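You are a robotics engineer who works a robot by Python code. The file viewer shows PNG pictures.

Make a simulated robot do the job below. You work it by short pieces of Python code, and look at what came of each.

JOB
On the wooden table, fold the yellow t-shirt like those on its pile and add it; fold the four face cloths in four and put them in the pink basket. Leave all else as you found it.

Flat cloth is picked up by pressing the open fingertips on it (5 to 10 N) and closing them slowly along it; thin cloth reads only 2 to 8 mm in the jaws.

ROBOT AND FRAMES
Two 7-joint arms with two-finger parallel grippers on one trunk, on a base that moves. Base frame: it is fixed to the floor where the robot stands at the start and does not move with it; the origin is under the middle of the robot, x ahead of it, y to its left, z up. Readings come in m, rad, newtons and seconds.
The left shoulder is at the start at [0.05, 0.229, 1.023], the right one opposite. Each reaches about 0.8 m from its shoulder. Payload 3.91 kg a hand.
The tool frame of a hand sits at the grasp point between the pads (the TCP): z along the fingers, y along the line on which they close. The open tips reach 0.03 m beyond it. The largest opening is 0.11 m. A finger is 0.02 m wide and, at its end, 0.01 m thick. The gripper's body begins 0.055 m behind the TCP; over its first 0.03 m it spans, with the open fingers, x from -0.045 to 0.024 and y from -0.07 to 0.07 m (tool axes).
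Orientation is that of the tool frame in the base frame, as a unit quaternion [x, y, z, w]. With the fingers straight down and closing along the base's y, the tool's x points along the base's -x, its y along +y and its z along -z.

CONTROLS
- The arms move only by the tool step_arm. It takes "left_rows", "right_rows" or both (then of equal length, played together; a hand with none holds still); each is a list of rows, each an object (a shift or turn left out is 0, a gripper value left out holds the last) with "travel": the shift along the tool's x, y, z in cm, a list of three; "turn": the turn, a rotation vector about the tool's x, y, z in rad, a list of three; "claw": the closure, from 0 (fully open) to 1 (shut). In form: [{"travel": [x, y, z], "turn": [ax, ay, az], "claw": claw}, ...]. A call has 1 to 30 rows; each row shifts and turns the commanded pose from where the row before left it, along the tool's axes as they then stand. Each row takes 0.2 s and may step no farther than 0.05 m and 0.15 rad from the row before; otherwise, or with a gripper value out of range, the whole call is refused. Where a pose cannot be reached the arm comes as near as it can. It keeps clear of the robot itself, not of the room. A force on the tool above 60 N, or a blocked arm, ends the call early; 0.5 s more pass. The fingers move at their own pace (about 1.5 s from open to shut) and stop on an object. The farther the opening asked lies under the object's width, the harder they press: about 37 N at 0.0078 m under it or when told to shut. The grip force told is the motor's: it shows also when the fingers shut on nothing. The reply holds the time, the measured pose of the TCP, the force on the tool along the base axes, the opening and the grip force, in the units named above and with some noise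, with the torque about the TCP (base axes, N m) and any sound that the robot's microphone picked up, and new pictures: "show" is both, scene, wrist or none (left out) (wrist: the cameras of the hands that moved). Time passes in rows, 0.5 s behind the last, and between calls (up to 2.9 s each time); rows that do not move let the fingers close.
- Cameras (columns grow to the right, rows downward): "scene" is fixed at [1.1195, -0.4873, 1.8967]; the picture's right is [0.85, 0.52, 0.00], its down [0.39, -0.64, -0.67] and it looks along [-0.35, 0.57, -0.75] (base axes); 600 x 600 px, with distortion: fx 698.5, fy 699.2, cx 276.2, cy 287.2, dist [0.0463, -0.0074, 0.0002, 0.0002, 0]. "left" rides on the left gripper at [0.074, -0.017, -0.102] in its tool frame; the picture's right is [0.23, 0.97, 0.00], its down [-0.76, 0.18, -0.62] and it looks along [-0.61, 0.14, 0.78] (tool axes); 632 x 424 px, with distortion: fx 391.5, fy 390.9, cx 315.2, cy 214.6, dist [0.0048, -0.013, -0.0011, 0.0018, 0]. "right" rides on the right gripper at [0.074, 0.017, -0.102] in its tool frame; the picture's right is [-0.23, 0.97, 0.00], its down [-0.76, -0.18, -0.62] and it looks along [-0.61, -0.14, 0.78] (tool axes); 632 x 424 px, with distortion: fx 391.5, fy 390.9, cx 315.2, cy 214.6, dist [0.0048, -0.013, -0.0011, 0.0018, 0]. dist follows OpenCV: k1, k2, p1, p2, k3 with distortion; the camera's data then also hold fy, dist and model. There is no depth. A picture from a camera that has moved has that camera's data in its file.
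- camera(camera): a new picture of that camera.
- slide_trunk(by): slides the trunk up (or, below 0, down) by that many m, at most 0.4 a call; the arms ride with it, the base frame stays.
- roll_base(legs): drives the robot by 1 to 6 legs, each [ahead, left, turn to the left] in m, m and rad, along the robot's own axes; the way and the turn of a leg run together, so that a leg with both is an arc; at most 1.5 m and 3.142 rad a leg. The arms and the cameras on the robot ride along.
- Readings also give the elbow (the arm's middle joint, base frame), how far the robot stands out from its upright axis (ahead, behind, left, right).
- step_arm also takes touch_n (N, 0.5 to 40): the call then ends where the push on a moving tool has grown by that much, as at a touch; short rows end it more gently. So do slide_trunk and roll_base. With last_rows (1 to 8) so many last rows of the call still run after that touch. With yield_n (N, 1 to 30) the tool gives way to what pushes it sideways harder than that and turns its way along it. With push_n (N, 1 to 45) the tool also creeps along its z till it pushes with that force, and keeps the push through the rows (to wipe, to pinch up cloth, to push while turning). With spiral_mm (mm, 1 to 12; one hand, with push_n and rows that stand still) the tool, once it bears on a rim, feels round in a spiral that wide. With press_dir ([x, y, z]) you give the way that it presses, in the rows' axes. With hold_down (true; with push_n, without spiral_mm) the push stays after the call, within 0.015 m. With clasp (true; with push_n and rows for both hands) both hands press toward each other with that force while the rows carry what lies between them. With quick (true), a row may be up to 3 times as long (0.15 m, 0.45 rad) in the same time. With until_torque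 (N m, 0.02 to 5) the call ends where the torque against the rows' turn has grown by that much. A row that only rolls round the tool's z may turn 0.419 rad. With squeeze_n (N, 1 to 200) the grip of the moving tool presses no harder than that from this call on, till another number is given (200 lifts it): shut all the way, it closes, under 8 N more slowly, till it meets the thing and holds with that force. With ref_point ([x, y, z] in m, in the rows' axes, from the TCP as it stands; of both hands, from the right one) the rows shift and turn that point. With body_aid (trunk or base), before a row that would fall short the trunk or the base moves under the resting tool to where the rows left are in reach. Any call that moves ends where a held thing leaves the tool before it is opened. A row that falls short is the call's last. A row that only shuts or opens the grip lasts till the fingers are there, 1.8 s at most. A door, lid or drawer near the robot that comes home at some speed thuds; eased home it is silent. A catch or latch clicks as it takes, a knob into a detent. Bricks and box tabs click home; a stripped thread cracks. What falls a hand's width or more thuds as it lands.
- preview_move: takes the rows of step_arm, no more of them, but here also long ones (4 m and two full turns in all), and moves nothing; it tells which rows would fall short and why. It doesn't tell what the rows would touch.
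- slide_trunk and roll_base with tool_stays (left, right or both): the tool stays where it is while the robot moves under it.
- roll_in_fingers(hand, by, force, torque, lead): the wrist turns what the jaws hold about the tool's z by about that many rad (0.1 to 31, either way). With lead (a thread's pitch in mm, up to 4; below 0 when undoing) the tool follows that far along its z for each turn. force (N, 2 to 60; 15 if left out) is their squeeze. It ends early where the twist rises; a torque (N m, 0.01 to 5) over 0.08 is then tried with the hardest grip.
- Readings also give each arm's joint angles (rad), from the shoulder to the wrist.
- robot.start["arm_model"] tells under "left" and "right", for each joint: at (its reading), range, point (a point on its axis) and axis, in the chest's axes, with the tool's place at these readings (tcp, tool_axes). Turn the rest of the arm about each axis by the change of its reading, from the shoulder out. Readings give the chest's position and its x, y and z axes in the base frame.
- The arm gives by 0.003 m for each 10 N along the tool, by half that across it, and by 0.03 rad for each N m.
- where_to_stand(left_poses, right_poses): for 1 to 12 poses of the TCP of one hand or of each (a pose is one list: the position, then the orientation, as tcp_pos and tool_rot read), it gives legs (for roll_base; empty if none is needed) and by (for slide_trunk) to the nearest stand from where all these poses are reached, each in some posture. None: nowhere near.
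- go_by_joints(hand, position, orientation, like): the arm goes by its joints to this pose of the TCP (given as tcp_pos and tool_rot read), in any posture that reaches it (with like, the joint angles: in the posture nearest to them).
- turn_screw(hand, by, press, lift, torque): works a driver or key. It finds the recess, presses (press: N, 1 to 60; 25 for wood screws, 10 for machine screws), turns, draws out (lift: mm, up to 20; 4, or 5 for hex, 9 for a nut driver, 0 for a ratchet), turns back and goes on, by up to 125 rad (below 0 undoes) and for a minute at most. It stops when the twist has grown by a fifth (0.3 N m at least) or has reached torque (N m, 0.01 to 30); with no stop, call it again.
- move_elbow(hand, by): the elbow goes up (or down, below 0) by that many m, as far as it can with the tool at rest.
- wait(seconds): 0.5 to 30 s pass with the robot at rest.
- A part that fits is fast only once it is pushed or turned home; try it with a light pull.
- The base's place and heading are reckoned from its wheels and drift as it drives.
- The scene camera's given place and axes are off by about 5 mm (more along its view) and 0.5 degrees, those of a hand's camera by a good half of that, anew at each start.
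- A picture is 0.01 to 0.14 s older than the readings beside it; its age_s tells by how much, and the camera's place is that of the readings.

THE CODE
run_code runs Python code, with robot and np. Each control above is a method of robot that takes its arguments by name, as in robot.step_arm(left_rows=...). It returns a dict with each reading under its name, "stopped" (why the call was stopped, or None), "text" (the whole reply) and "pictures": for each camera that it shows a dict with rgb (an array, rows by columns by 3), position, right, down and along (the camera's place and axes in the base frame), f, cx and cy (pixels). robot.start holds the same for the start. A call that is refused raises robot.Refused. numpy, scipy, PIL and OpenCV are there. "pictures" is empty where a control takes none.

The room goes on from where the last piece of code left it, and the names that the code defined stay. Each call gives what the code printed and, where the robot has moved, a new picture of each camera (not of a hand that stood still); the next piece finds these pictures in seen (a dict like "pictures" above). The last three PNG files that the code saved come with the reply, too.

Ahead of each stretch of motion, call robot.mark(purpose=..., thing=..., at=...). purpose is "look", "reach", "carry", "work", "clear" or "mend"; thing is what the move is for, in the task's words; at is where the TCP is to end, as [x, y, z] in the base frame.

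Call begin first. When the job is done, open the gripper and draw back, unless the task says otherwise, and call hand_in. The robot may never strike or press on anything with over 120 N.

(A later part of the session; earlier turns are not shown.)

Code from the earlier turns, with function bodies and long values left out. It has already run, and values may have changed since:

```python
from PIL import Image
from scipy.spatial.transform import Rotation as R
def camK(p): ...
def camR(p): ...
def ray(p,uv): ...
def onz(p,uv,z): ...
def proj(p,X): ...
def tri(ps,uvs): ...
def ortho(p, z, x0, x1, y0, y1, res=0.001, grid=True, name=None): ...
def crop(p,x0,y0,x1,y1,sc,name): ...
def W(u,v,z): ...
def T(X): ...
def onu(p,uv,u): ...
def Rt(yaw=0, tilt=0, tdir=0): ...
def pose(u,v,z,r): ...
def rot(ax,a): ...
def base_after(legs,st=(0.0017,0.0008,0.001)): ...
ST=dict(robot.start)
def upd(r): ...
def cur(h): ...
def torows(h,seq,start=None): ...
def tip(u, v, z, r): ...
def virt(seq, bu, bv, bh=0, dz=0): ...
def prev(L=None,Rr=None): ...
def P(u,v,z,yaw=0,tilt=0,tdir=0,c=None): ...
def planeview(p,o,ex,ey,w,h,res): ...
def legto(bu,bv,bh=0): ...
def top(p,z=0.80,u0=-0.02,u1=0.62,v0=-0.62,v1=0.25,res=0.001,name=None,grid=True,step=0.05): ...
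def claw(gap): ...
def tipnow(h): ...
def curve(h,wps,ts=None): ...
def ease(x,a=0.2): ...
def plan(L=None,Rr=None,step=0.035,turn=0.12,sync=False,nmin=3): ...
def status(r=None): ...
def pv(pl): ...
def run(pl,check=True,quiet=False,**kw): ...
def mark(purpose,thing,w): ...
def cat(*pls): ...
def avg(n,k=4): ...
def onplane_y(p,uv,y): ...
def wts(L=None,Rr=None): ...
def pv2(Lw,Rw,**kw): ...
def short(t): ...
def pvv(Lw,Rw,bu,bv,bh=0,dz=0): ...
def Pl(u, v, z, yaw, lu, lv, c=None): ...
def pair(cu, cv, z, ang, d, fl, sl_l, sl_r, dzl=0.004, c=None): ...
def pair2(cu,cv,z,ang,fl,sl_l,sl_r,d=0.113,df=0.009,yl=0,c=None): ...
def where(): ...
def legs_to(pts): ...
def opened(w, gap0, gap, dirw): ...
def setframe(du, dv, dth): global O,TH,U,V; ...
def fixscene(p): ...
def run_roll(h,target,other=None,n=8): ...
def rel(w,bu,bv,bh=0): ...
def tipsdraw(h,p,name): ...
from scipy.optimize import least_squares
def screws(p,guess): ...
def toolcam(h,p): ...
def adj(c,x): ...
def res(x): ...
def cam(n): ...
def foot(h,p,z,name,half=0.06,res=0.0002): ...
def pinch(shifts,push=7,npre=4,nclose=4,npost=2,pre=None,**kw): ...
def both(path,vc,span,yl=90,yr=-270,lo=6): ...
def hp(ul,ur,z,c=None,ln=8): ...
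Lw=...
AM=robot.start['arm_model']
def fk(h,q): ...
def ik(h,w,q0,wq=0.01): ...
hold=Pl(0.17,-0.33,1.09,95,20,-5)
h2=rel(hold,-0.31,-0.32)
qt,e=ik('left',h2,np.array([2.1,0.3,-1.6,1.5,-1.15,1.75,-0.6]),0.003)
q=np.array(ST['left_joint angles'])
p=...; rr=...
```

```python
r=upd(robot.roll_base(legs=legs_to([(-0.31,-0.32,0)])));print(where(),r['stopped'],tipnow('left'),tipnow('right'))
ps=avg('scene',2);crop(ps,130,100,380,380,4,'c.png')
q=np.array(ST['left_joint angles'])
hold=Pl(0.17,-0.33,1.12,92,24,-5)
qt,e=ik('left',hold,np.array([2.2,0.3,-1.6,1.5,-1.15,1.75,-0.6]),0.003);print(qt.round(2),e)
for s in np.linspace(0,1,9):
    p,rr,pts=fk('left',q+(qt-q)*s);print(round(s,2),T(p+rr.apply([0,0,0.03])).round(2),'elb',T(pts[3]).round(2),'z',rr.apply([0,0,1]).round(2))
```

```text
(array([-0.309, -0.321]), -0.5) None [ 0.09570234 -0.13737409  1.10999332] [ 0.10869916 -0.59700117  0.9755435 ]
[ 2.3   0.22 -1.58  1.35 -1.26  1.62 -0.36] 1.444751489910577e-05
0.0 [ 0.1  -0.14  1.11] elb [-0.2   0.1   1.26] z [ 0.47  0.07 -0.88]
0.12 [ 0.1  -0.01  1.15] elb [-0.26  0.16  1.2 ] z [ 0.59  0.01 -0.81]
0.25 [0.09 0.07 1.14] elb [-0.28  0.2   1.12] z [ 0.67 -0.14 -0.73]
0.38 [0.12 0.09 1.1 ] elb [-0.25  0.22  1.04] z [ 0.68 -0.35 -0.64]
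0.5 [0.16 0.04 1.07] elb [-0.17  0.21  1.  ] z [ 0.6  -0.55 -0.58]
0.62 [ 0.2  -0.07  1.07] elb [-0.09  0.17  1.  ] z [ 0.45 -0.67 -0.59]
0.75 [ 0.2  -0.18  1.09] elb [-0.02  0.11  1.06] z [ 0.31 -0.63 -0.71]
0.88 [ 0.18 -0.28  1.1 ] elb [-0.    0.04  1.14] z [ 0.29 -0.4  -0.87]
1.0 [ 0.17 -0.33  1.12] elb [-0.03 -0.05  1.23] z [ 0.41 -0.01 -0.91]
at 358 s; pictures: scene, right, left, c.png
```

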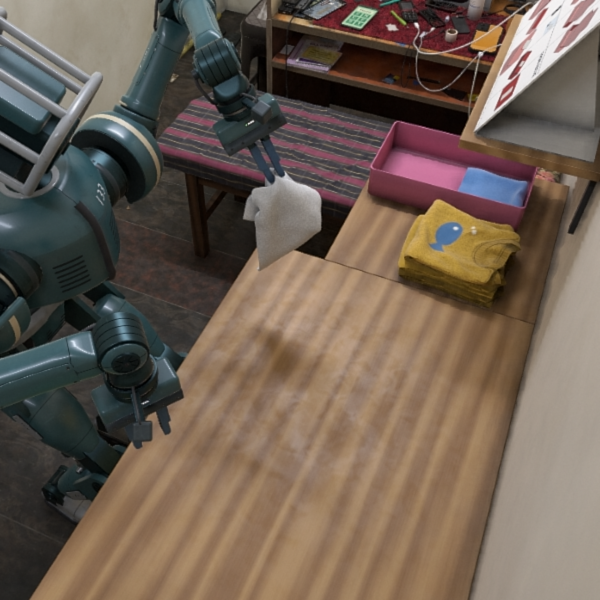

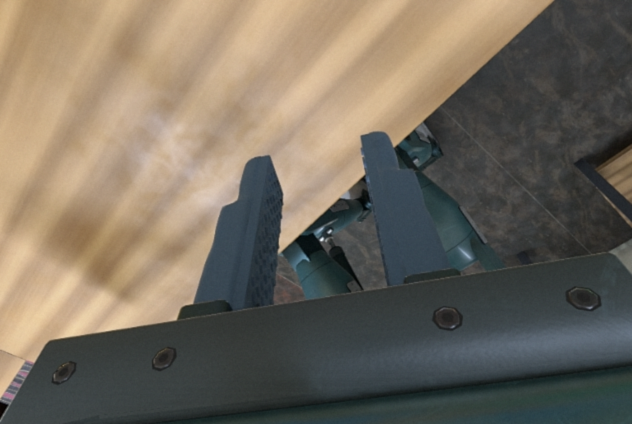

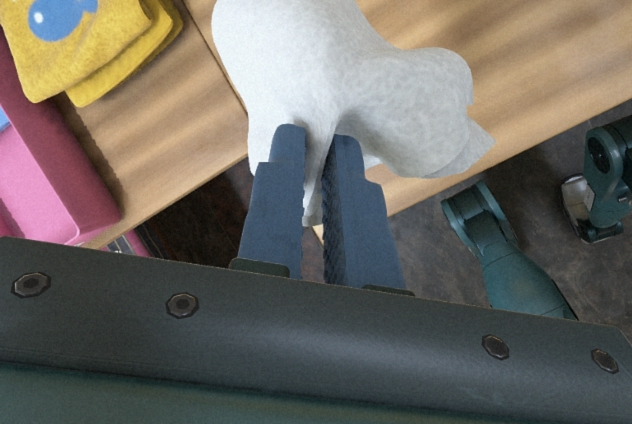

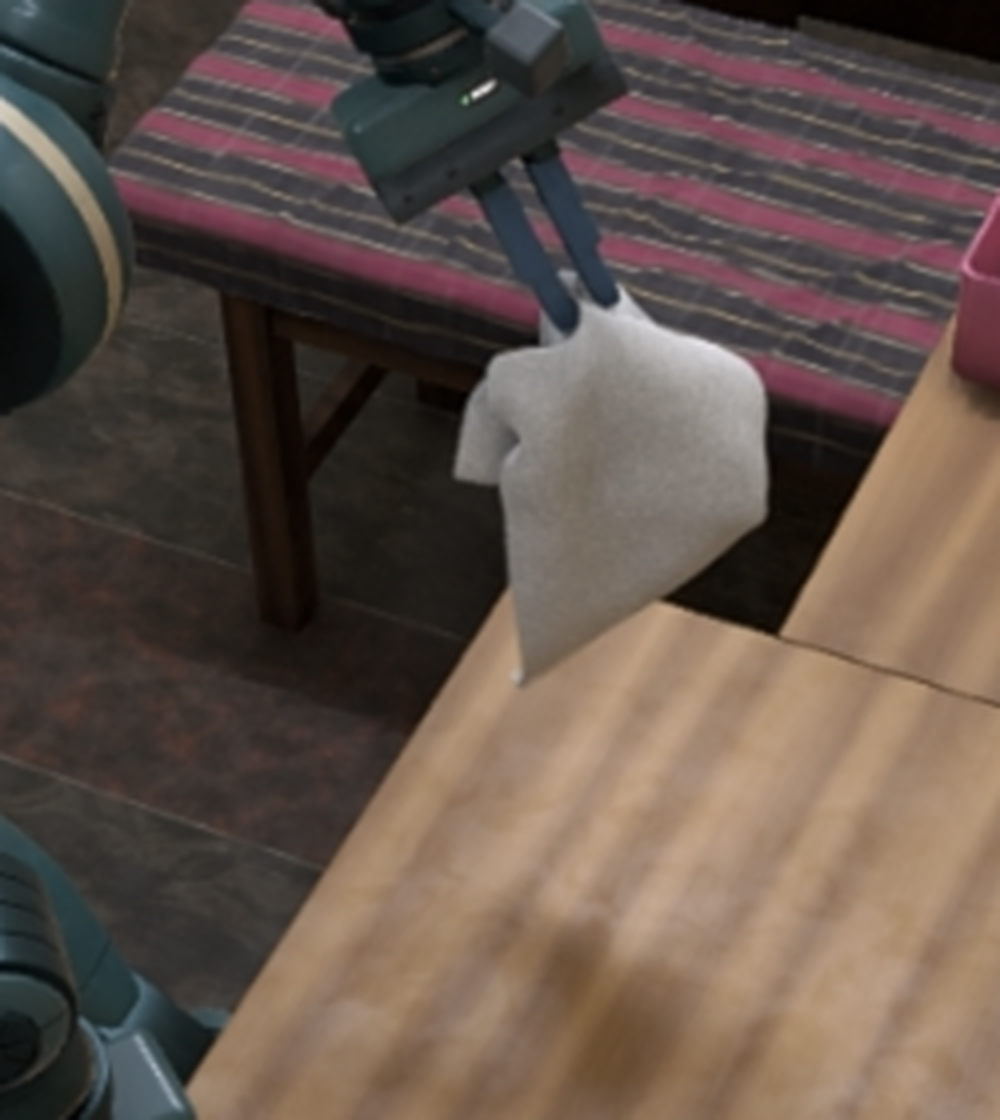

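```python
r=upd(robot.go_by_joints(hand='left',position=[float(x) for x in hold[0]],orientation=[float(x) for x in hold[1].as_quat()],like=[float(x) for x in qt]));status(r)
ps=avg('scene',2);crop(ps,130,200,380,480,4,'c.png')
Lw=[Pl(0.18,-0.365,1.05,92,12,-3),Pl(0.18,-0.33,1.0,90,7,0),Pl(0.18,-0.25,0.925,90,3,0),Pl(0.18,-0.17,0.835,90,0,0)]
print(prev(Lw))
```

```text
Traceback (most recent call last):
  File "code148", line 1, in <module>
    r=upd(robot.go_by_joints(hand='left',position=[float(x) for x in hold[0]],orientation=[float(x) for x in hold[1].as_quat()],like=[float(x) for x in qt]));status(r)
          ~~~~~~~~~~~~~~~~~~^^^^^^^^^^^^^^^^^^^^^^^^^^^^^^^^^^^^^^^^^^^^^^^^^^^^^^^^^^^^^^^^^^^^^^^^^^^^^^^^^^^^^^^^^^^^^^^^^^^^^^^^^^^^^^^^^^^^^^^^^^^^^^^^
Refused: it found no way there; nothing moved
at 359 s; pictures: scene
```

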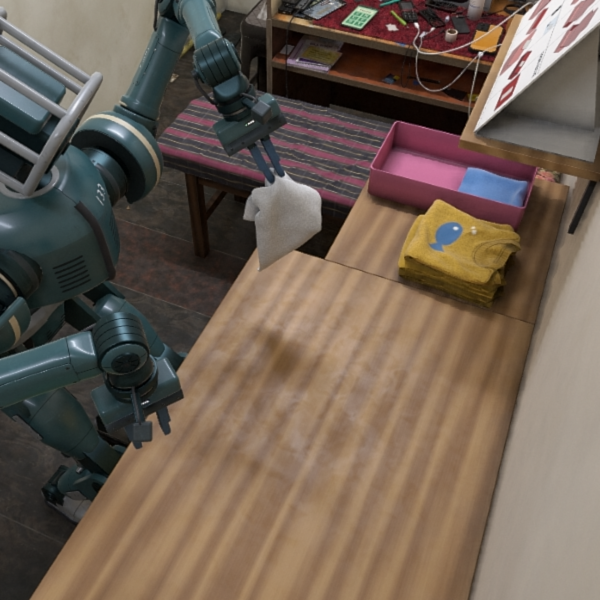

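```python
qm=q+(qt-q)*0.38;pm,rm,_=fk('left',qm);print(qm.round(2),T(pm).round(3),T(hold[0]).round(3))
def goj(h,w,ql): 
    r=upd(robot.go_by_joints(hand=h,position=[float(x) for x in w[0]],orientation=[float(x) for x in w[1].as_quat()],like=[float(x) for x in ql]));status(r);return r
r=goj('left',(pm,rm),qm)
assert r['stopped'] is None
r=goj('left',hold,qt)
ps=avg('scene',2);crop(ps,130,200,380,480,4,'c.png')
Lw=[Pl(0.18,-0.365,1.05,92,12,-3),Pl(0.18,-0.33,1.0,90,7,0),Pl(0.18,-0.25,0.925,90,3,0),Pl(0.18,-0.17,0.835,90,0,0)]
print(prev(Lw))
```

```text
[ 0.75  1.59 -0.04  1.71 -1.08  1.45 -0.05] [0.099 0.104 1.113] [ 0.158 -0.327  1.147]
left tip [0.1173 0.0899 1.094 ] F [-0.6, 0.0, -0.2] gap 0.0086 grip 28.1 q [0.52, 2.05, -0.23, 1.71, -0.57, 1.1, -0.38] elb [-0.31  0.18  1.15]
right tip [ 0.1088 -0.5975  0.9755] F [0.3, 0.3, 0.3] gap 0.0338 grip 0.2 q [2.42, 0.95, -2.08, 1.84, -1.11, 1.61, 1.4] elb [-0.13 -0.79  1.16]
t 361.9 stopped: None
  > stops so far: 1
Traceback (most recent call last):
  File "code149", line 6, in <module>
    r=goj('left',hold,qt)
  File "code149", line 3, in goj
    r=upd(robot.go_by_joints(hand=h,position=[float(x) for x in w[0]],orientation=[float(x) for x in w[1].as_quat()],like=[float(x) for x in ql]));status(r);return r
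          ~~~~~~~~~~~~~~~~~~^^^^^^^^^^^^^^^^^^^^^^^^^^^^^^^^^^^^^^^^^^^^^^^^^^^^^^^^^^^^^^^^^^^^^^^^^^^^^^^^^^^^^^^^^^^^^^^^^^^^^^^^^^^^^^^^^^^^^
Refused: it found no way there; nothing moved
at 362 s; pictures: scene, left
```

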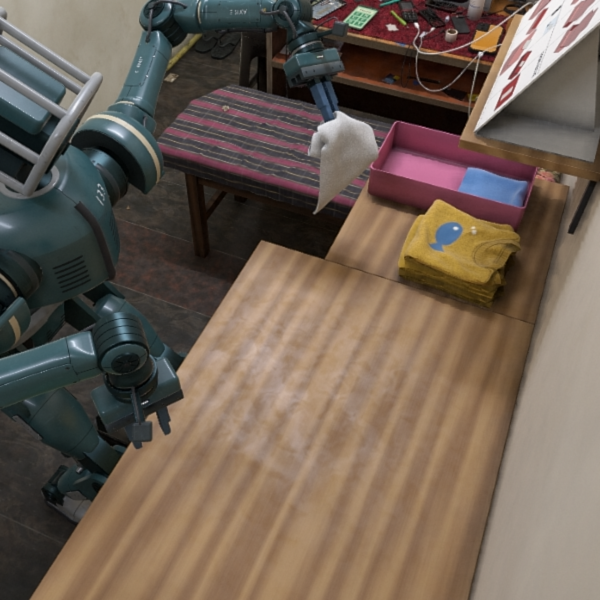

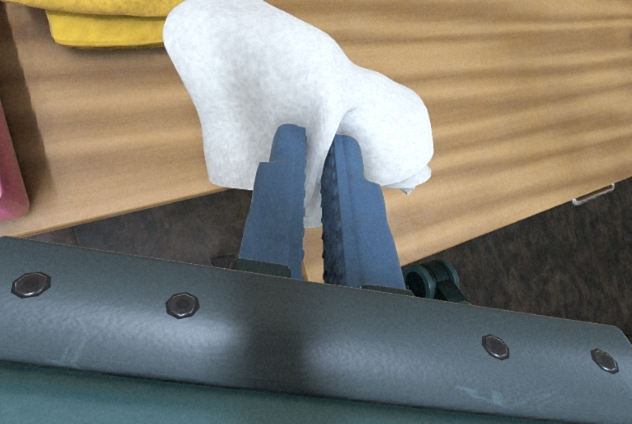

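```python
q=np.array(ST['left_joint angles']);p0=cur('left')[0]
def jpath(q,qt):
    ps_=np.array([fk('left',q+(qt-q)*s)[0] for s in np.linspace(0,1,15)]);d=ps_[-1]-ps_[0];d/=np.linalg.norm(d)
    off=np.linalg.norm((ps_-ps_[0])-np.outer((ps_-ps_[0])@d,d),axis=1).max()
    return round(float(min(ps_[0,2],ps_[-1,2])-ps_[:,2].min()),3),round(float(off),3),round(float(ps_[:,2].min()),3)
C=[]
for (u,v,z,lu,lv) in [(0.17,-0.33,1.12,24,-5),(0.17,-0.33,1.07,18,-10),(0.17,-0.33,1.07,25,-25),(0.18,-0.2,1.07,22,-20),(0.18,-0.33,1.05,15,-10),(0.18,-0.1,1.07,25,-25)]:
    w=Pl(u,v,z,92,lu,lv)
    for q0 in ([2.2,0.3,-1.6,1.5,-1.15,1.75,-0.6],[1.9,0.5,-1.0,1.5,-1.15,1.75,-0.6]):
        qq,e=ik('left',w,np.array(q0),0.003);print((u,v,z,lu,lv),qq.round(2),round(e,4),jpath(q,qq));C.append((w,qq))
```

```text
(0.17, -0.33, 1.12, 24, -5) [ 2.3   0.22 -1.58  1.35 -1.26  1.62 -0.36] 0.0 (0.066, 0.101, 1.047)
(0.17, -0.33, 1.12, 24, -5) [ 2.1   0.19 -1.28  1.35 -1.5   1.82 -0.32] 0.0 (0.074, 0.109, 1.039)
(0.17, -0.33, 1.07, 18, -10) [ 2.19  0.29 -1.58  1.44 -1.23  1.53 -0.33] 0.0 (0.063, 0.096, 1.036)
(0.17, -0.33, 1.07, 18, -10) [ 1.97  0.26 -1.27  1.44 -1.47  1.74 -0.28] 0.0 (0.074, 0.106, 1.024)
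(0.17, -0.33, 1.07, 25, -25) [ 2.12  0.49 -1.51  1.7  -1.34  1.27 -0.23] 0.0001 (0.053, 0.087, 1.042)
(0.17, -0.33, 1.07, 25, -25) [ 1.85  0.43 -1.16  1.7  -1.57  1.52 -0.2 ] 0.0 (0.066, 0.097, 1.028)
(0.18, -0.2, 1.07, 22, -20) [ 2.13  0.77 -1.53  1.71 -1.24  1.43 -0.51] 0.0 (0.054, 0.072, 1.042)
(0.18, -0.2, 1.07, 22, -20) [ 1.83  0.71 -1.11  1.71 -1.45  1.66 -0.45] 0.0 (0.061, 0.077, 1.035)
(0.18, -0.33, 1.05, 15, -10) [ 2.15  0.28 -1.6   1.4  -1.21  1.52 -0.37] 0.0 (0.054, 0.1, 1.025)
(0.18, -0.33, 1.05, 15, -10) [ 1.93  0.25 -1.29  1.4  -1.46  1.73 -0.32] 0.0 (0.065, 0.11, 1.013)
(0.18, -0.1, 1.07, 25, -25) [ 2.12  1.06 -1.52  1.74 -1.19  1.41 -0.75] 0.0001 (0.047, 0.062, 1.047)
(0.18, -0.1, 1.07, 25, -25) [ 1.73  0.99 -1.01  1.74 -1.37  1.62 -0.69] 0.0 (0.046, 0.06, 1.048)
at 362 s; pictures: none, as the robot has not moved
```

```python
done=False
for (u,v,z,lu,lv) in [(0.18,-0.30,1.06,25,-30),(0.18,-0.2,1.06,25,-28),(0.18,-0.1,1.06,25,-28),(0.17,-0.03,1.07,28,-30)]:
    w=Pl(u,v,z,92,lu,lv);qq,e=ik('left',w,np.array([2.2,0.3,-1.6,1.5,-1.15,1.75,-0.6]),0.003);print((u,v,z),qq.round(2),jpath(q,qq))
    try: r=goj('left',w,qq);done=True;break
    except robot.Refused as ex: print(ex)
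Lw=[Pl(0.18,-0.365,1.05,92,12,-8),Pl(0.18,-0.33,1.0,90,7,0),Pl(0.18,-0.25,0.925,90,3,0),Pl(0.18,-0.17,0.835,90,0,0)]
print(prev(Lw))
```

```text
(0.18, -0.3, 1.06) [ 2.06  0.63 -1.5   1.76 -1.34  1.19 -0.3 ] (0.045, 0.083, 1.038)
it found no way there; nothing moved
(0.18, -0.2, 1.06) [ 2.07  0.88 -1.51  1.81 -1.25  1.27 -0.51] (0.042, 0.068, 1.042)
it found no way there; nothing moved
(0.18, -0.1, 1.06) [ 2.09  1.09 -1.52  1.76 -1.17  1.36 -0.77] (0.039, 0.061, 1.045)
it found no way there; nothing moved
(0.17, -0.03, 1.07) [ 2.12  1.26 -1.53  1.72 -1.12  1.4  -0.95] (0.038, 0.055, 1.055)
it found no way there; nothing moved
every row is in reach
at 362 s; pictures: scene
```

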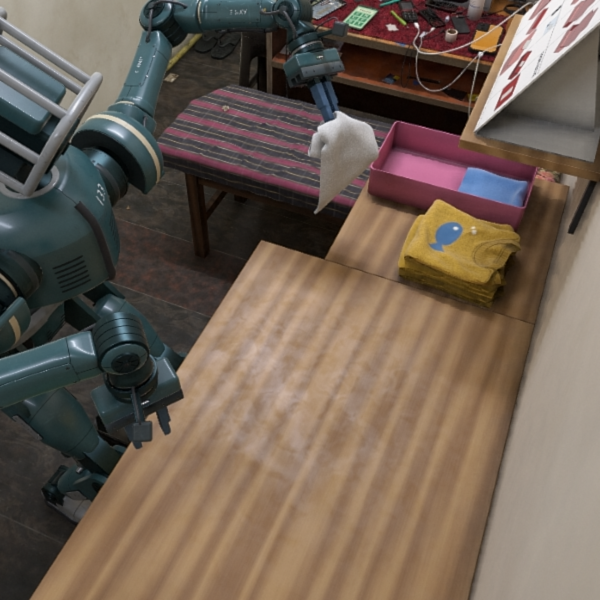

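```python
W1=[Pl(0.16,-0.12,1.08,92,28,-22),Pl(0.18,-0.365,1.055,92,12,-8)]
pl=plan(W1,None,step=0.035,turn=0.12);print(pv(pl))
r=run(pl)
ps=avg('scene',2);crop(ps,130,200,380,480,4,'c.png')
```

```text
every row is in reach
left tip [ 0.1776 -0.3655  1.0538] F [-0.1, 0.0, -0.4] gap 0.0074 grip 28.2 q [2.06, 0.13, -1.47, 1.24, -1.29, 1.66, -0.36] elb [ 0.01 -0.08  1.17]
right tip [ 0.1089 -0.5975  0.9753] F [0.2, 0.0, 0.2] gap 0.0338 grip 0.1 q [2.42, 0.95, -2.08, 1.84, -1.11, 1.61, 1.4] elb [-0.13 -0.79  1.16]
t 370.1 stopped: None
  > left joints allow a turn about the tool's z of: [2.618, -3.491]
  > stops so far: 1
at 370 s; pictures: scene, left, c.png
```

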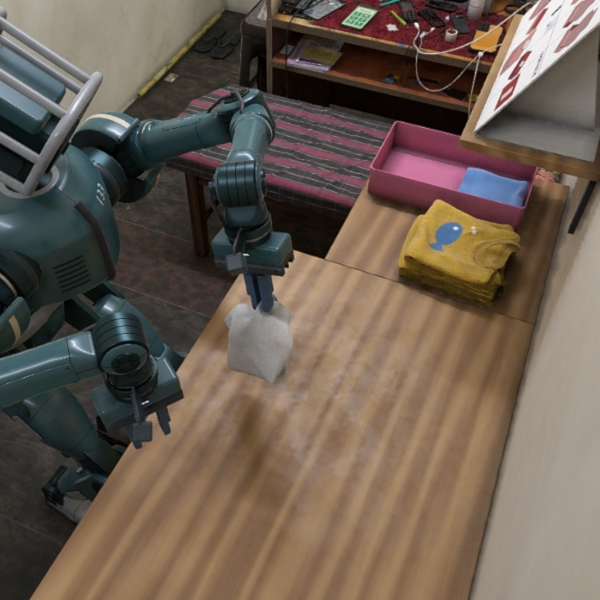

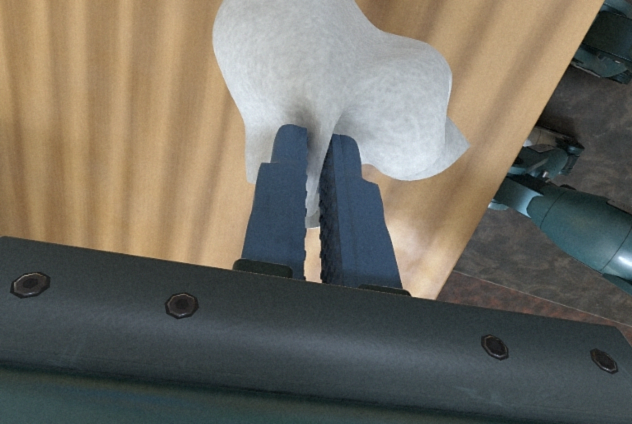

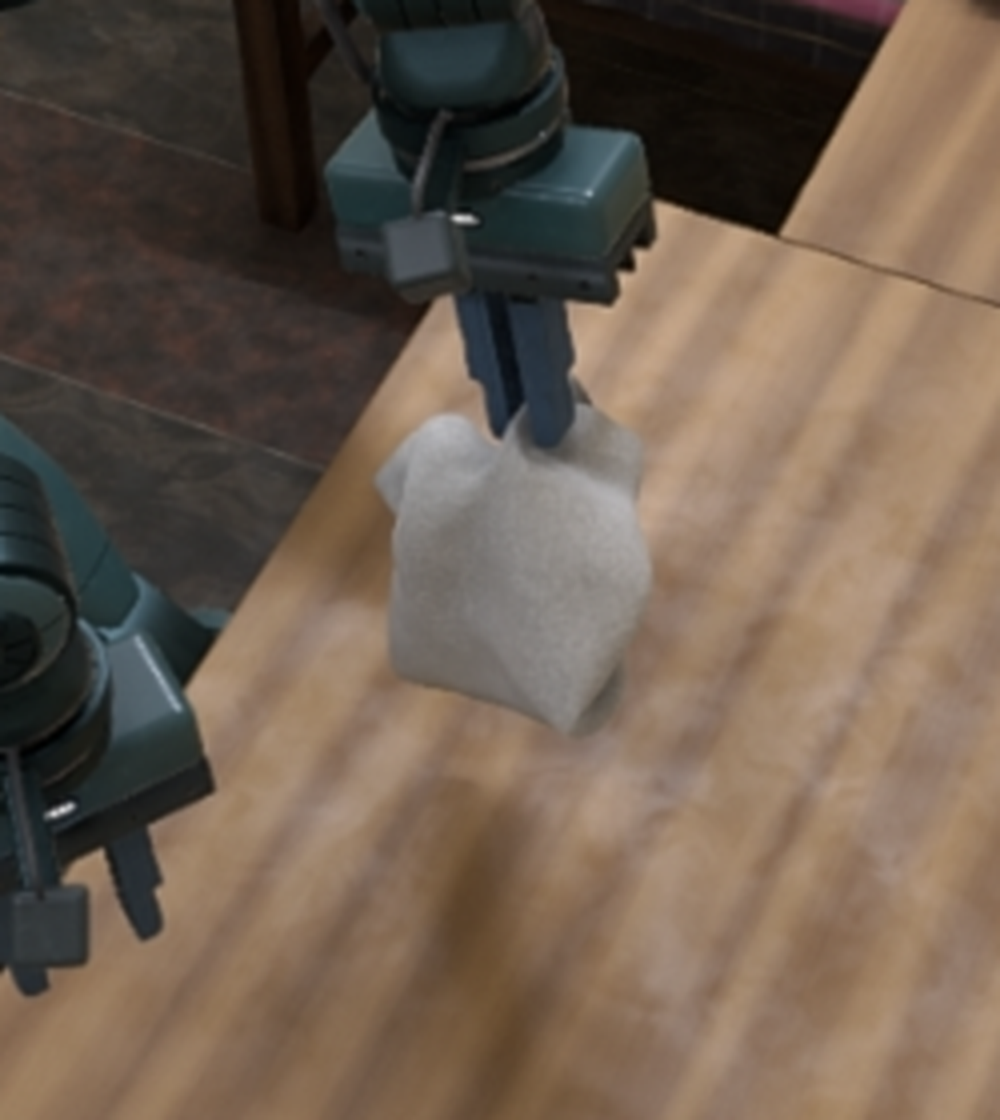

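```python
Lw=[Pl(0.18,-0.315,1.015,90,7,0),Pl(0.18,-0.24,0.94,90,3,0),Pl(0.18,-0.15,0.85,90,0,0)]
mark('mend','white face cloth',Lw[-1])
r=run(plan(Lw,None,step=0.025))
ps=avg('scene',3);crop(ps,170,230,370,450,5,'c.png');pr_=avg('right',2);crop(pr_,0,60,300,360,3,'r.png')
```

```text
left tip [ 0.1803 -0.1493  0.851 ] F [0.1, -0.3, 0.0] gap 0.0072 grip 27.7 q [1.76, 0.68, -1.68, 1.64, -1.42, 1.58, -0.61] elb [-0.01  0.08  1.07]
right tip [ 0.1088 -0.5974  0.9754] F [0.2, 0.2, 0.4] gap 0.0338 grip 0.1 q [2.42, 0.95, -2.08, 1.84, -1.11, 1.61, 1.4] elb [-0.13 -0.79  1.16]
t 373.7 stopped: None
  > left joints allow a turn about the tool's z of: [2.269, -3.665]
  > stops so far: 1
at 374 s; pictures: scene, left, c.png, r.png
```

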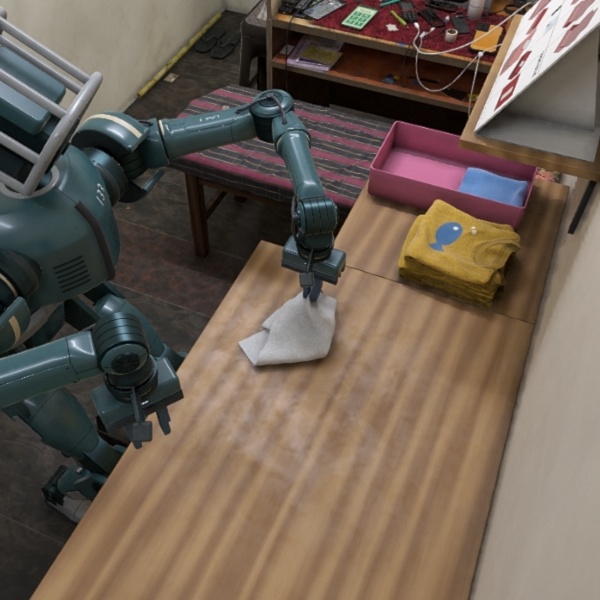

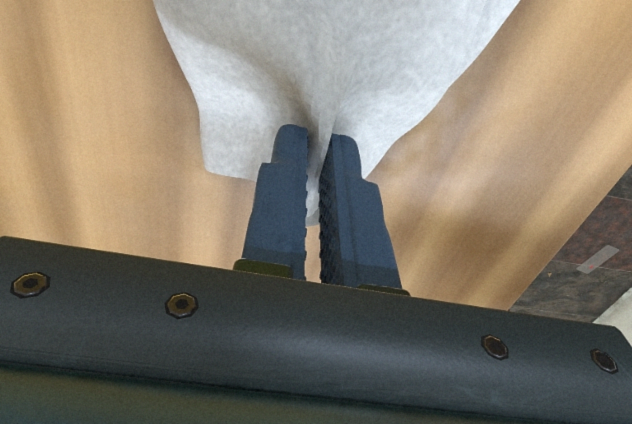

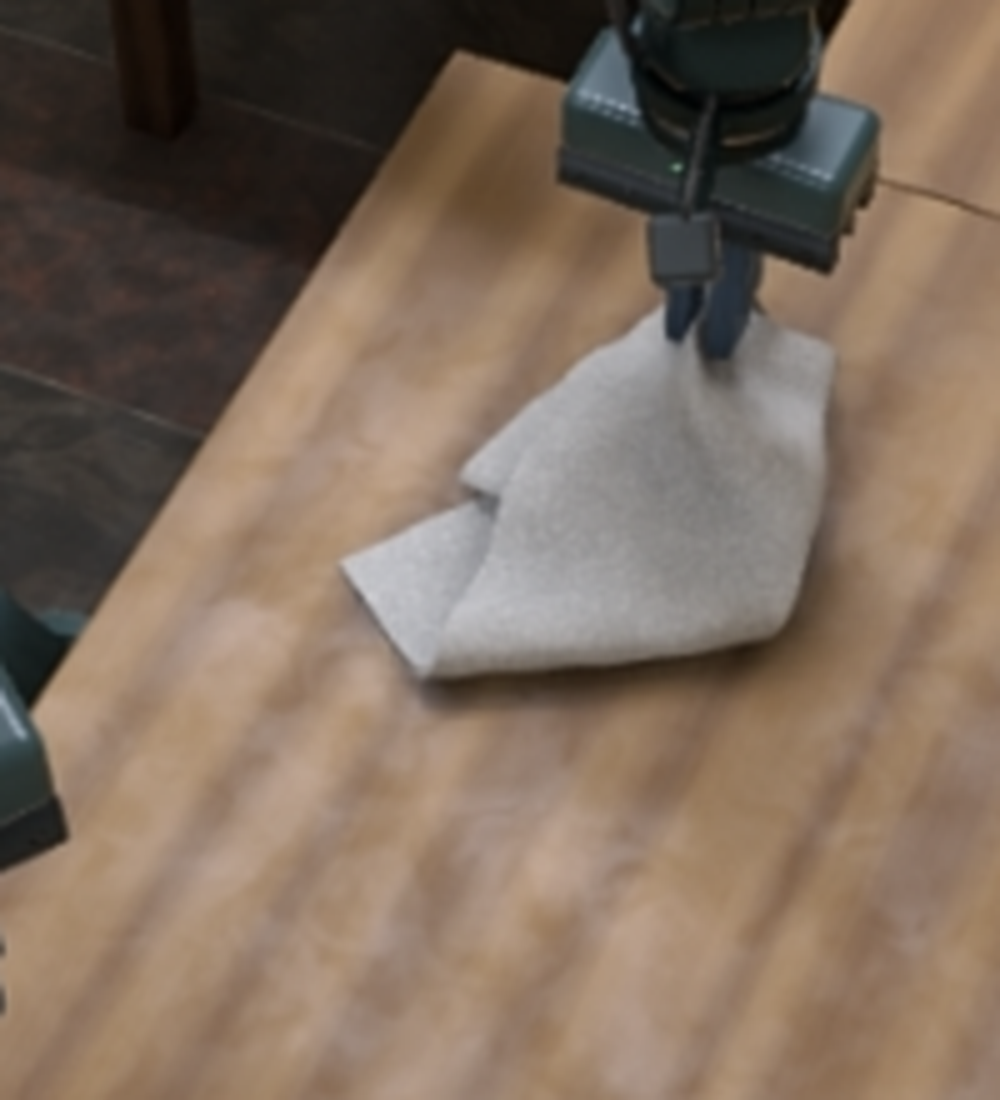

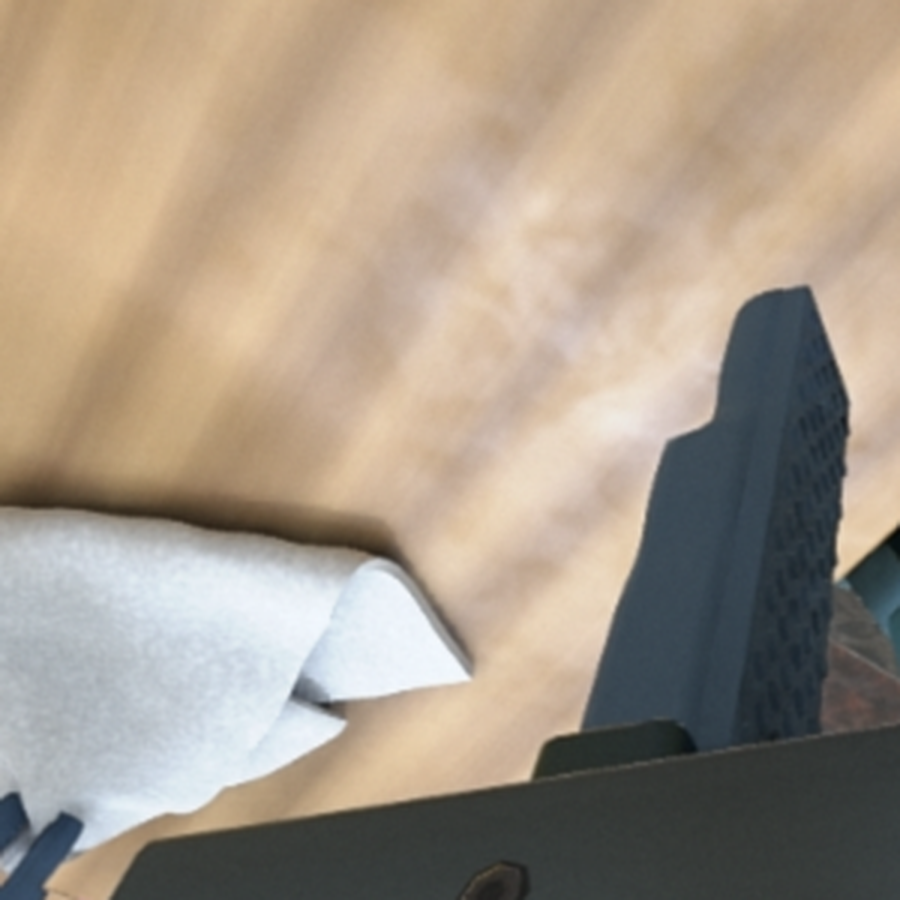

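```python
a=Pl(0.18,-0.125,0.825,90,0,0);o=Pl(0.18,-0.125,0.825,90,0,0,claw(0.034))
run(plan([a],None,step=0.02),quiet=True);run({'left':[o,o,o]},quiet=True)
Lw=[Pl(0.175,-0.125,0.87,90,0,-4),Pl(0.13,-0.10,0.93,80,0,-18)]
Rw=[Pl(0.10,-0.50,0.96,-225,2,0),Pl(0.09,-0.33,0.93,-250,0,0,claw(0.034))]
r=run(plan(Lw,Rw,step=0.035,sync=True))
pl_=avg('left',3);pr_=avg('right',3);ps=avg('scene',4)
top(ps,z=0.808,u0=0.0,u1=0.3,v0=-0.38,v1=-0.03,res=0.0004,name='top.png',step=0.05)
Image.fromarray(pl_['rgb']).resize((1264,848),Image.LANCZOS).save('l.png');Image.fromarray(pr_['rgb']).resize((1264,848),Image.LANCZOS).save('r.png')
```

```text
left tip [ 0.1298 -0.1003  0.9305] F [-0.2, 0.0, 0.0] gap 0.0342 grip 0.0 q [1.82, 1.04, -1.51, 1.8, -1.17, 1.58, -0.92] elb [-0.09  0.16  1.07]
right tip [ 0.0894 -0.3298  0.9299] F [0.2, 0.2, 0.4] gap 0.0338 grip 0.1 q [2.29, 0.21, -2.0, 1.69, -0.88, 1.3, 2.44] elb [-0.03 -0.6   1.22]
t 378.0 stopped: None
  > left joints allow a turn about the tool's z of: [2.094, -4.014]
  > right joints allow a turn about the tool's z of: [1.047, -5.585]
  > stops so far: 1
at 378 s; pictures: scene, right, left, top.png, l.png, r.png
```

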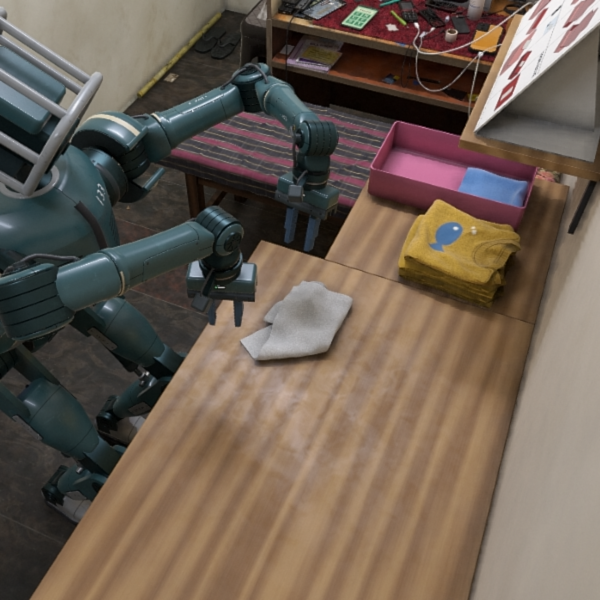

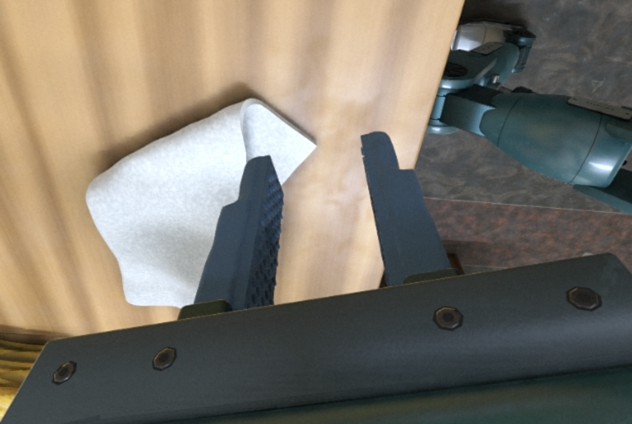

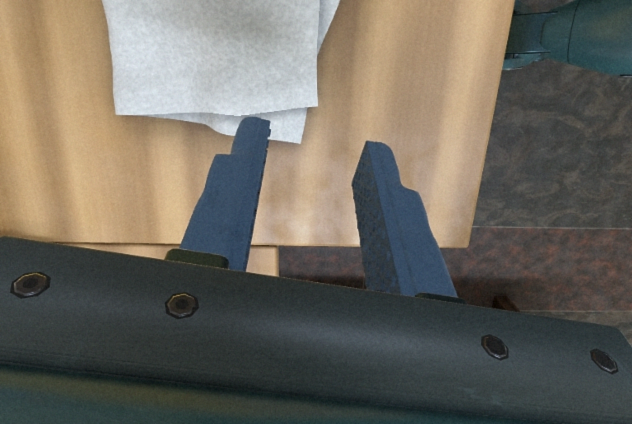

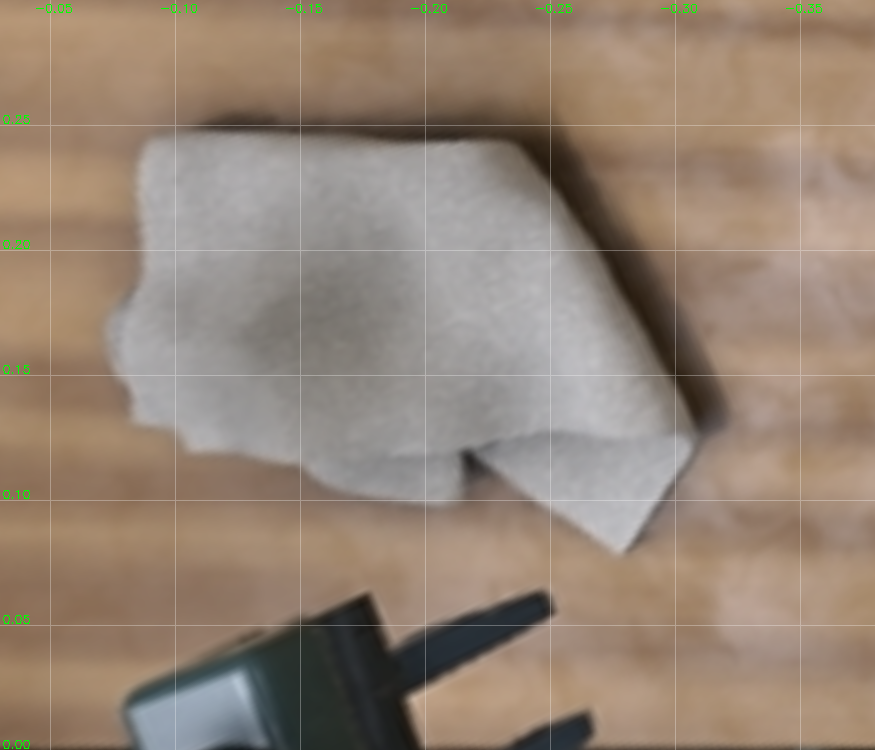

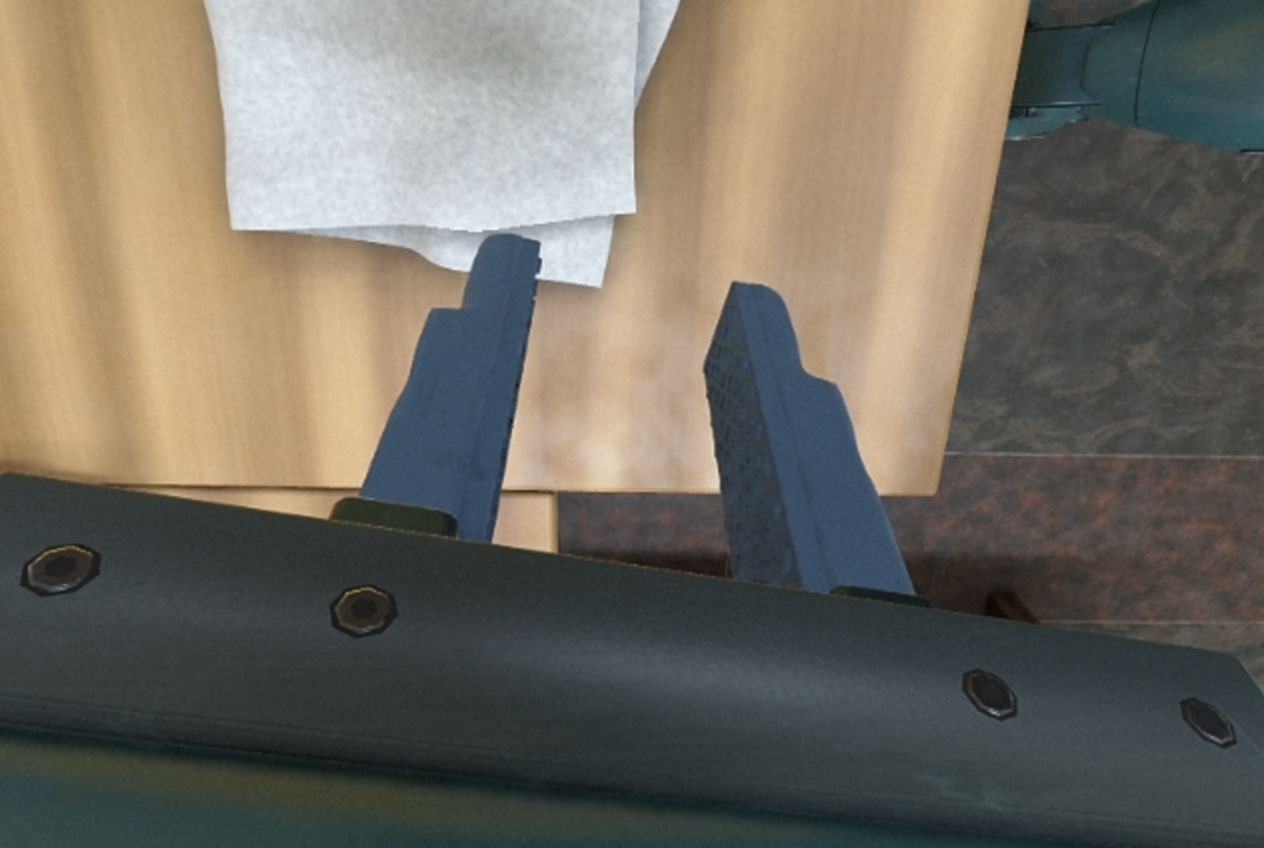

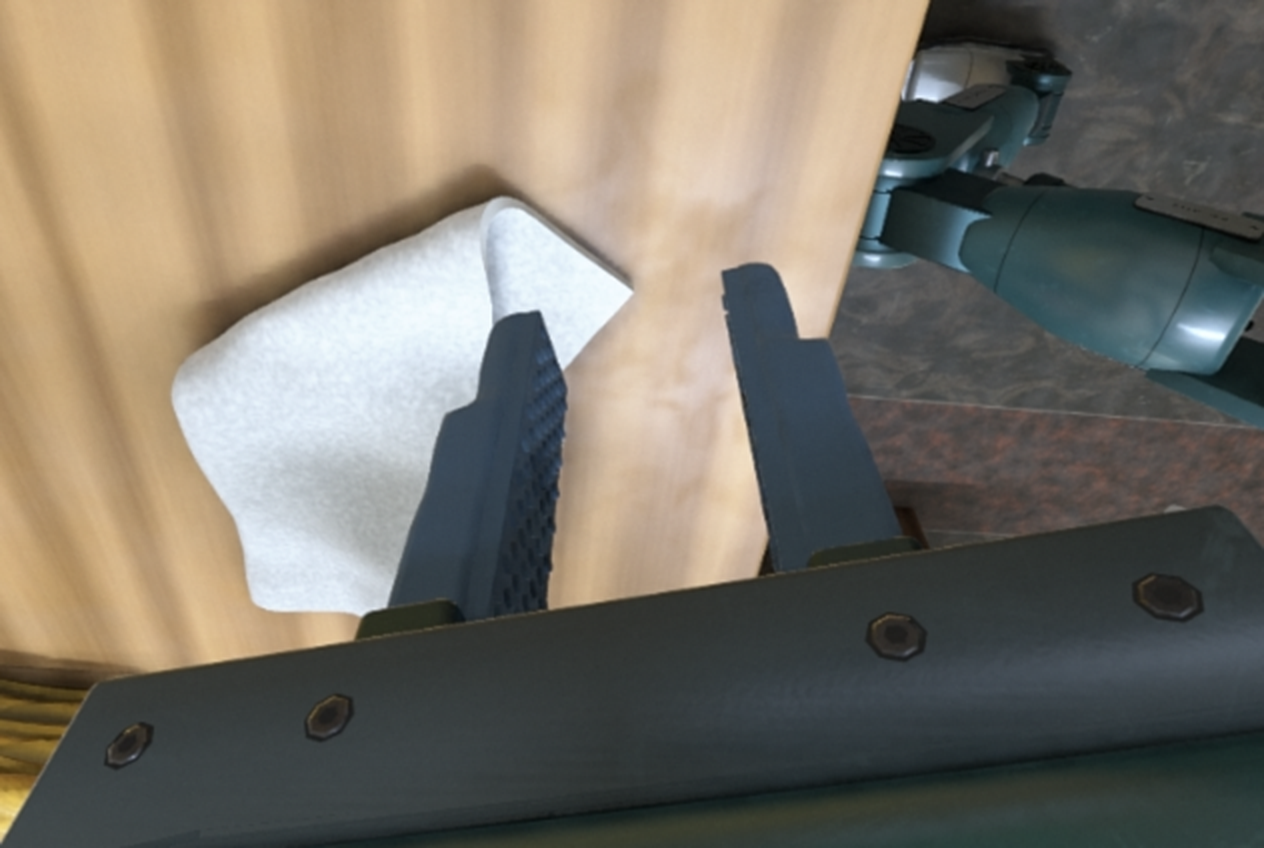

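```python
X,e=tri([pl_,ps],[(317.5,106.5),proj(ps,W(0.121,-0.105,0.808))[0]]);print(T(X),e)
print('A',[np.round(T(x),3) for x in onz(pl_,[(317.5,106.5),(318,20),(250,116),(115,114)],0.816)])
print('B',[np.round(T(x),3) for x in onz(pl_,[(301,144),(306,108)],0.809)])
print('D',[np.round(T(x),3) for x in onz(pr_,[(316.5,146),(254,101),(283,183),(246,150)],0.805)])
A=T(onz(pl_,[(317.5,106.5)],0.816)[0])
Lg=P(A[0]+0.016,A[1]-0.021,0.826,0,0,0,claw(0.028))
mark('mend','white face cloth',Lg)
Rw=[Pl(0.10,-0.33,0.92,-232,0,3),Pl(0.105,-0.32,0.90,-214,-3,6,claw(0.034))]
r=run(plan([Pl(0.135,-0.115,0.885,30,0,-6),Lg],Rw,step=0.025,turn=0.14,sync=True))
pl_=avg('left',2);foot('left',pl_,0.814,'l.png')
```

```text
[ 0.12443296 -0.10800525  0.8125528 ] [array([ 2.8, -1. ]), array([1., 0.])]
A [array([ 0.126, -0.108,  0.816]), array([ 0.129, -0.158,  0.816]), array([ 0.17 , -0.099,  0.816]), array([ 0.258, -0.096,  0.816])]
B [array([ 0.136, -0.081,  0.809]), array([ 0.134, -0.106,  0.809])]
D [array([ 0.083, -0.27 ,  0.805]), array([ 0.129, -0.3  ,  0.805]), array([ 0.106, -0.234,  0.805]), array([ 0.135, -0.261,  0.805])]
left tip [ 0.1424 -0.128   0.8255] F [0.0, 0.1, 0.3] gap 0.0282 grip 0.1 q [1.65, 0.82, -1.6, 1.84, -1.51, 1.59, -2.12] elb [-0.03  0.12  1.04]
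right tip [ 0.1051 -0.3204  0.8996] F [0.1, 0.2, 0.5] gap 0.0338 grip 0.1 q [2.11, 0.26, -1.92, 1.64, -0.96, 1.29, 1.8] elb [ 0.   -0.61  1.17]
t 381.0 stopped: None
  > left joints allow a turn about the tool's z of: [0.873, -5.061]
  > right joints allow a turn about the tool's z of: [1.745, -4.887]
  > stops so far: 1
at 381 s; pictures: scene, right, left, l.png
```

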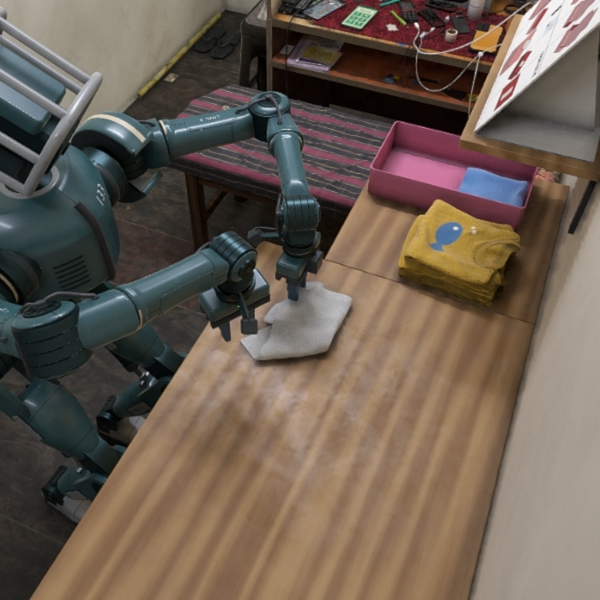

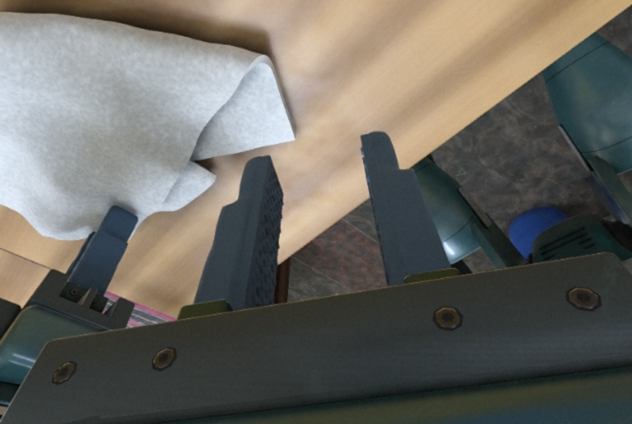

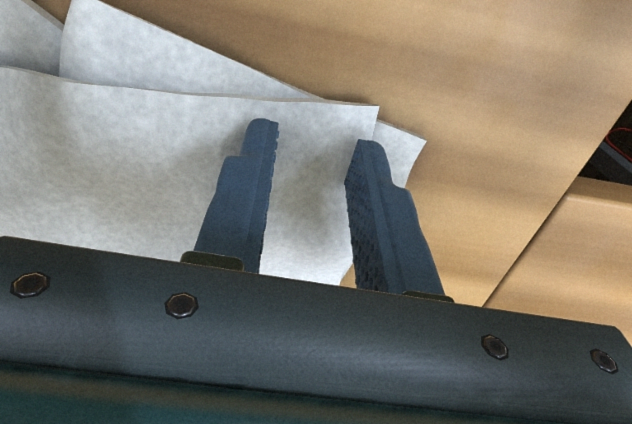

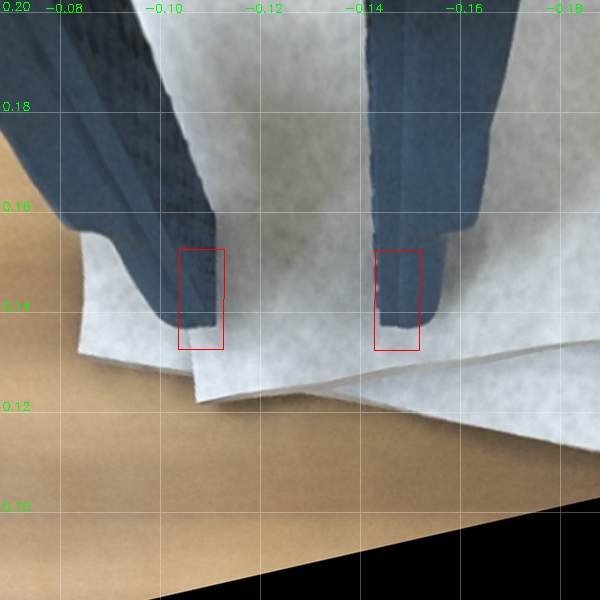

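```python
r=pinch({'left':(0,0)},push=6,npre=5,nclose=3,npost=3,pre={'left':(0.003,-0.002)})
```

```text
left tip [ 0.1452 -0.1309  0.8119] F [-0.9, 0.3, 5.8] gap 0.0 grip 7.4 q [1.62, 0.81, -1.61, 1.82, -1.53, 1.57, -2.12] elb [-0.03  0.11  1.03]
right tip [ 0.1048 -0.3205  0.9002] F [0.1, 0.2, 0.3] gap 0.0338 grip 0.0 q [2.11, 0.26, -1.92, 1.64, -0.96, 1.29, 1.8] elb [ 0.   -0.61  1.17]
t 389.0 stopped: None
  > left joints allow a turn about the tool's z of: [0.873, -5.061]
  > stops so far: 1
at 389 s; pictures: scene, left
```

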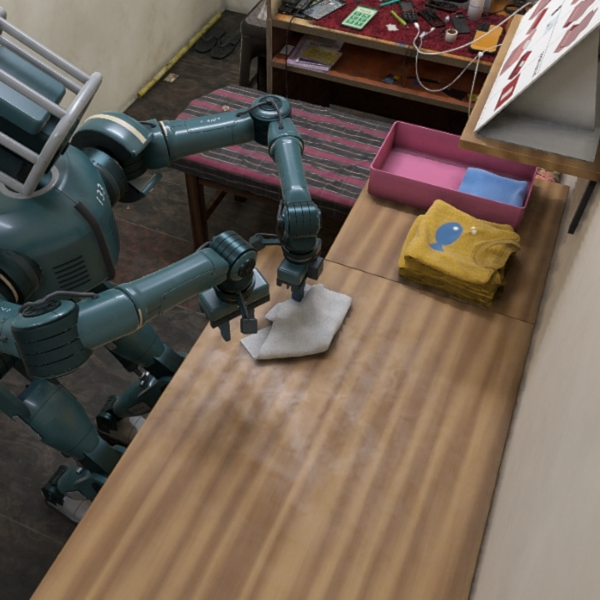

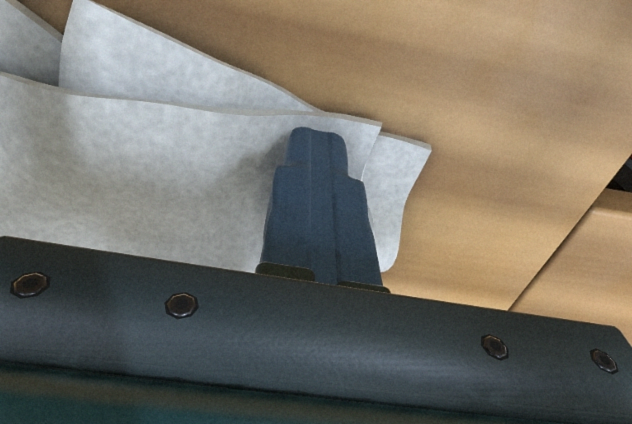

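```python
a=P(0.146,-0.131,0.822,0,0,0,1.0);o=P(0.147,-0.132,0.823,0,0,0,claw(0.0365))
run({'left':[a,o,o]},quiet=True)
r=pinch({'left':(0,0)},push=7,npre=5,nclose=4,npost=3)
```

```text
left tip [ 0.148  -0.1314  0.8113] F [0.3, -0.4, 6.6] gap 0.0029 grip 36.8 q [1.62, 0.81, -1.6, 1.82, -1.54, 1.56, -2.12] elb [-0.03  0.11  1.03]
right tip [ 0.1049 -0.3205  0.9001] F [0.2, 0.2, 0.3] gap 0.0338 grip 0.0 q [2.11, 0.26, -1.92, 1.64, -0.96, 1.29, 1.8] elb [ 0.   -0.61  1.17]
t 393.2 stopped: None
  > left joints allow a turn about the tool's z of: [0.873, -5.061]
  > stops so far: 1
at 393 s; pictures: scene
```

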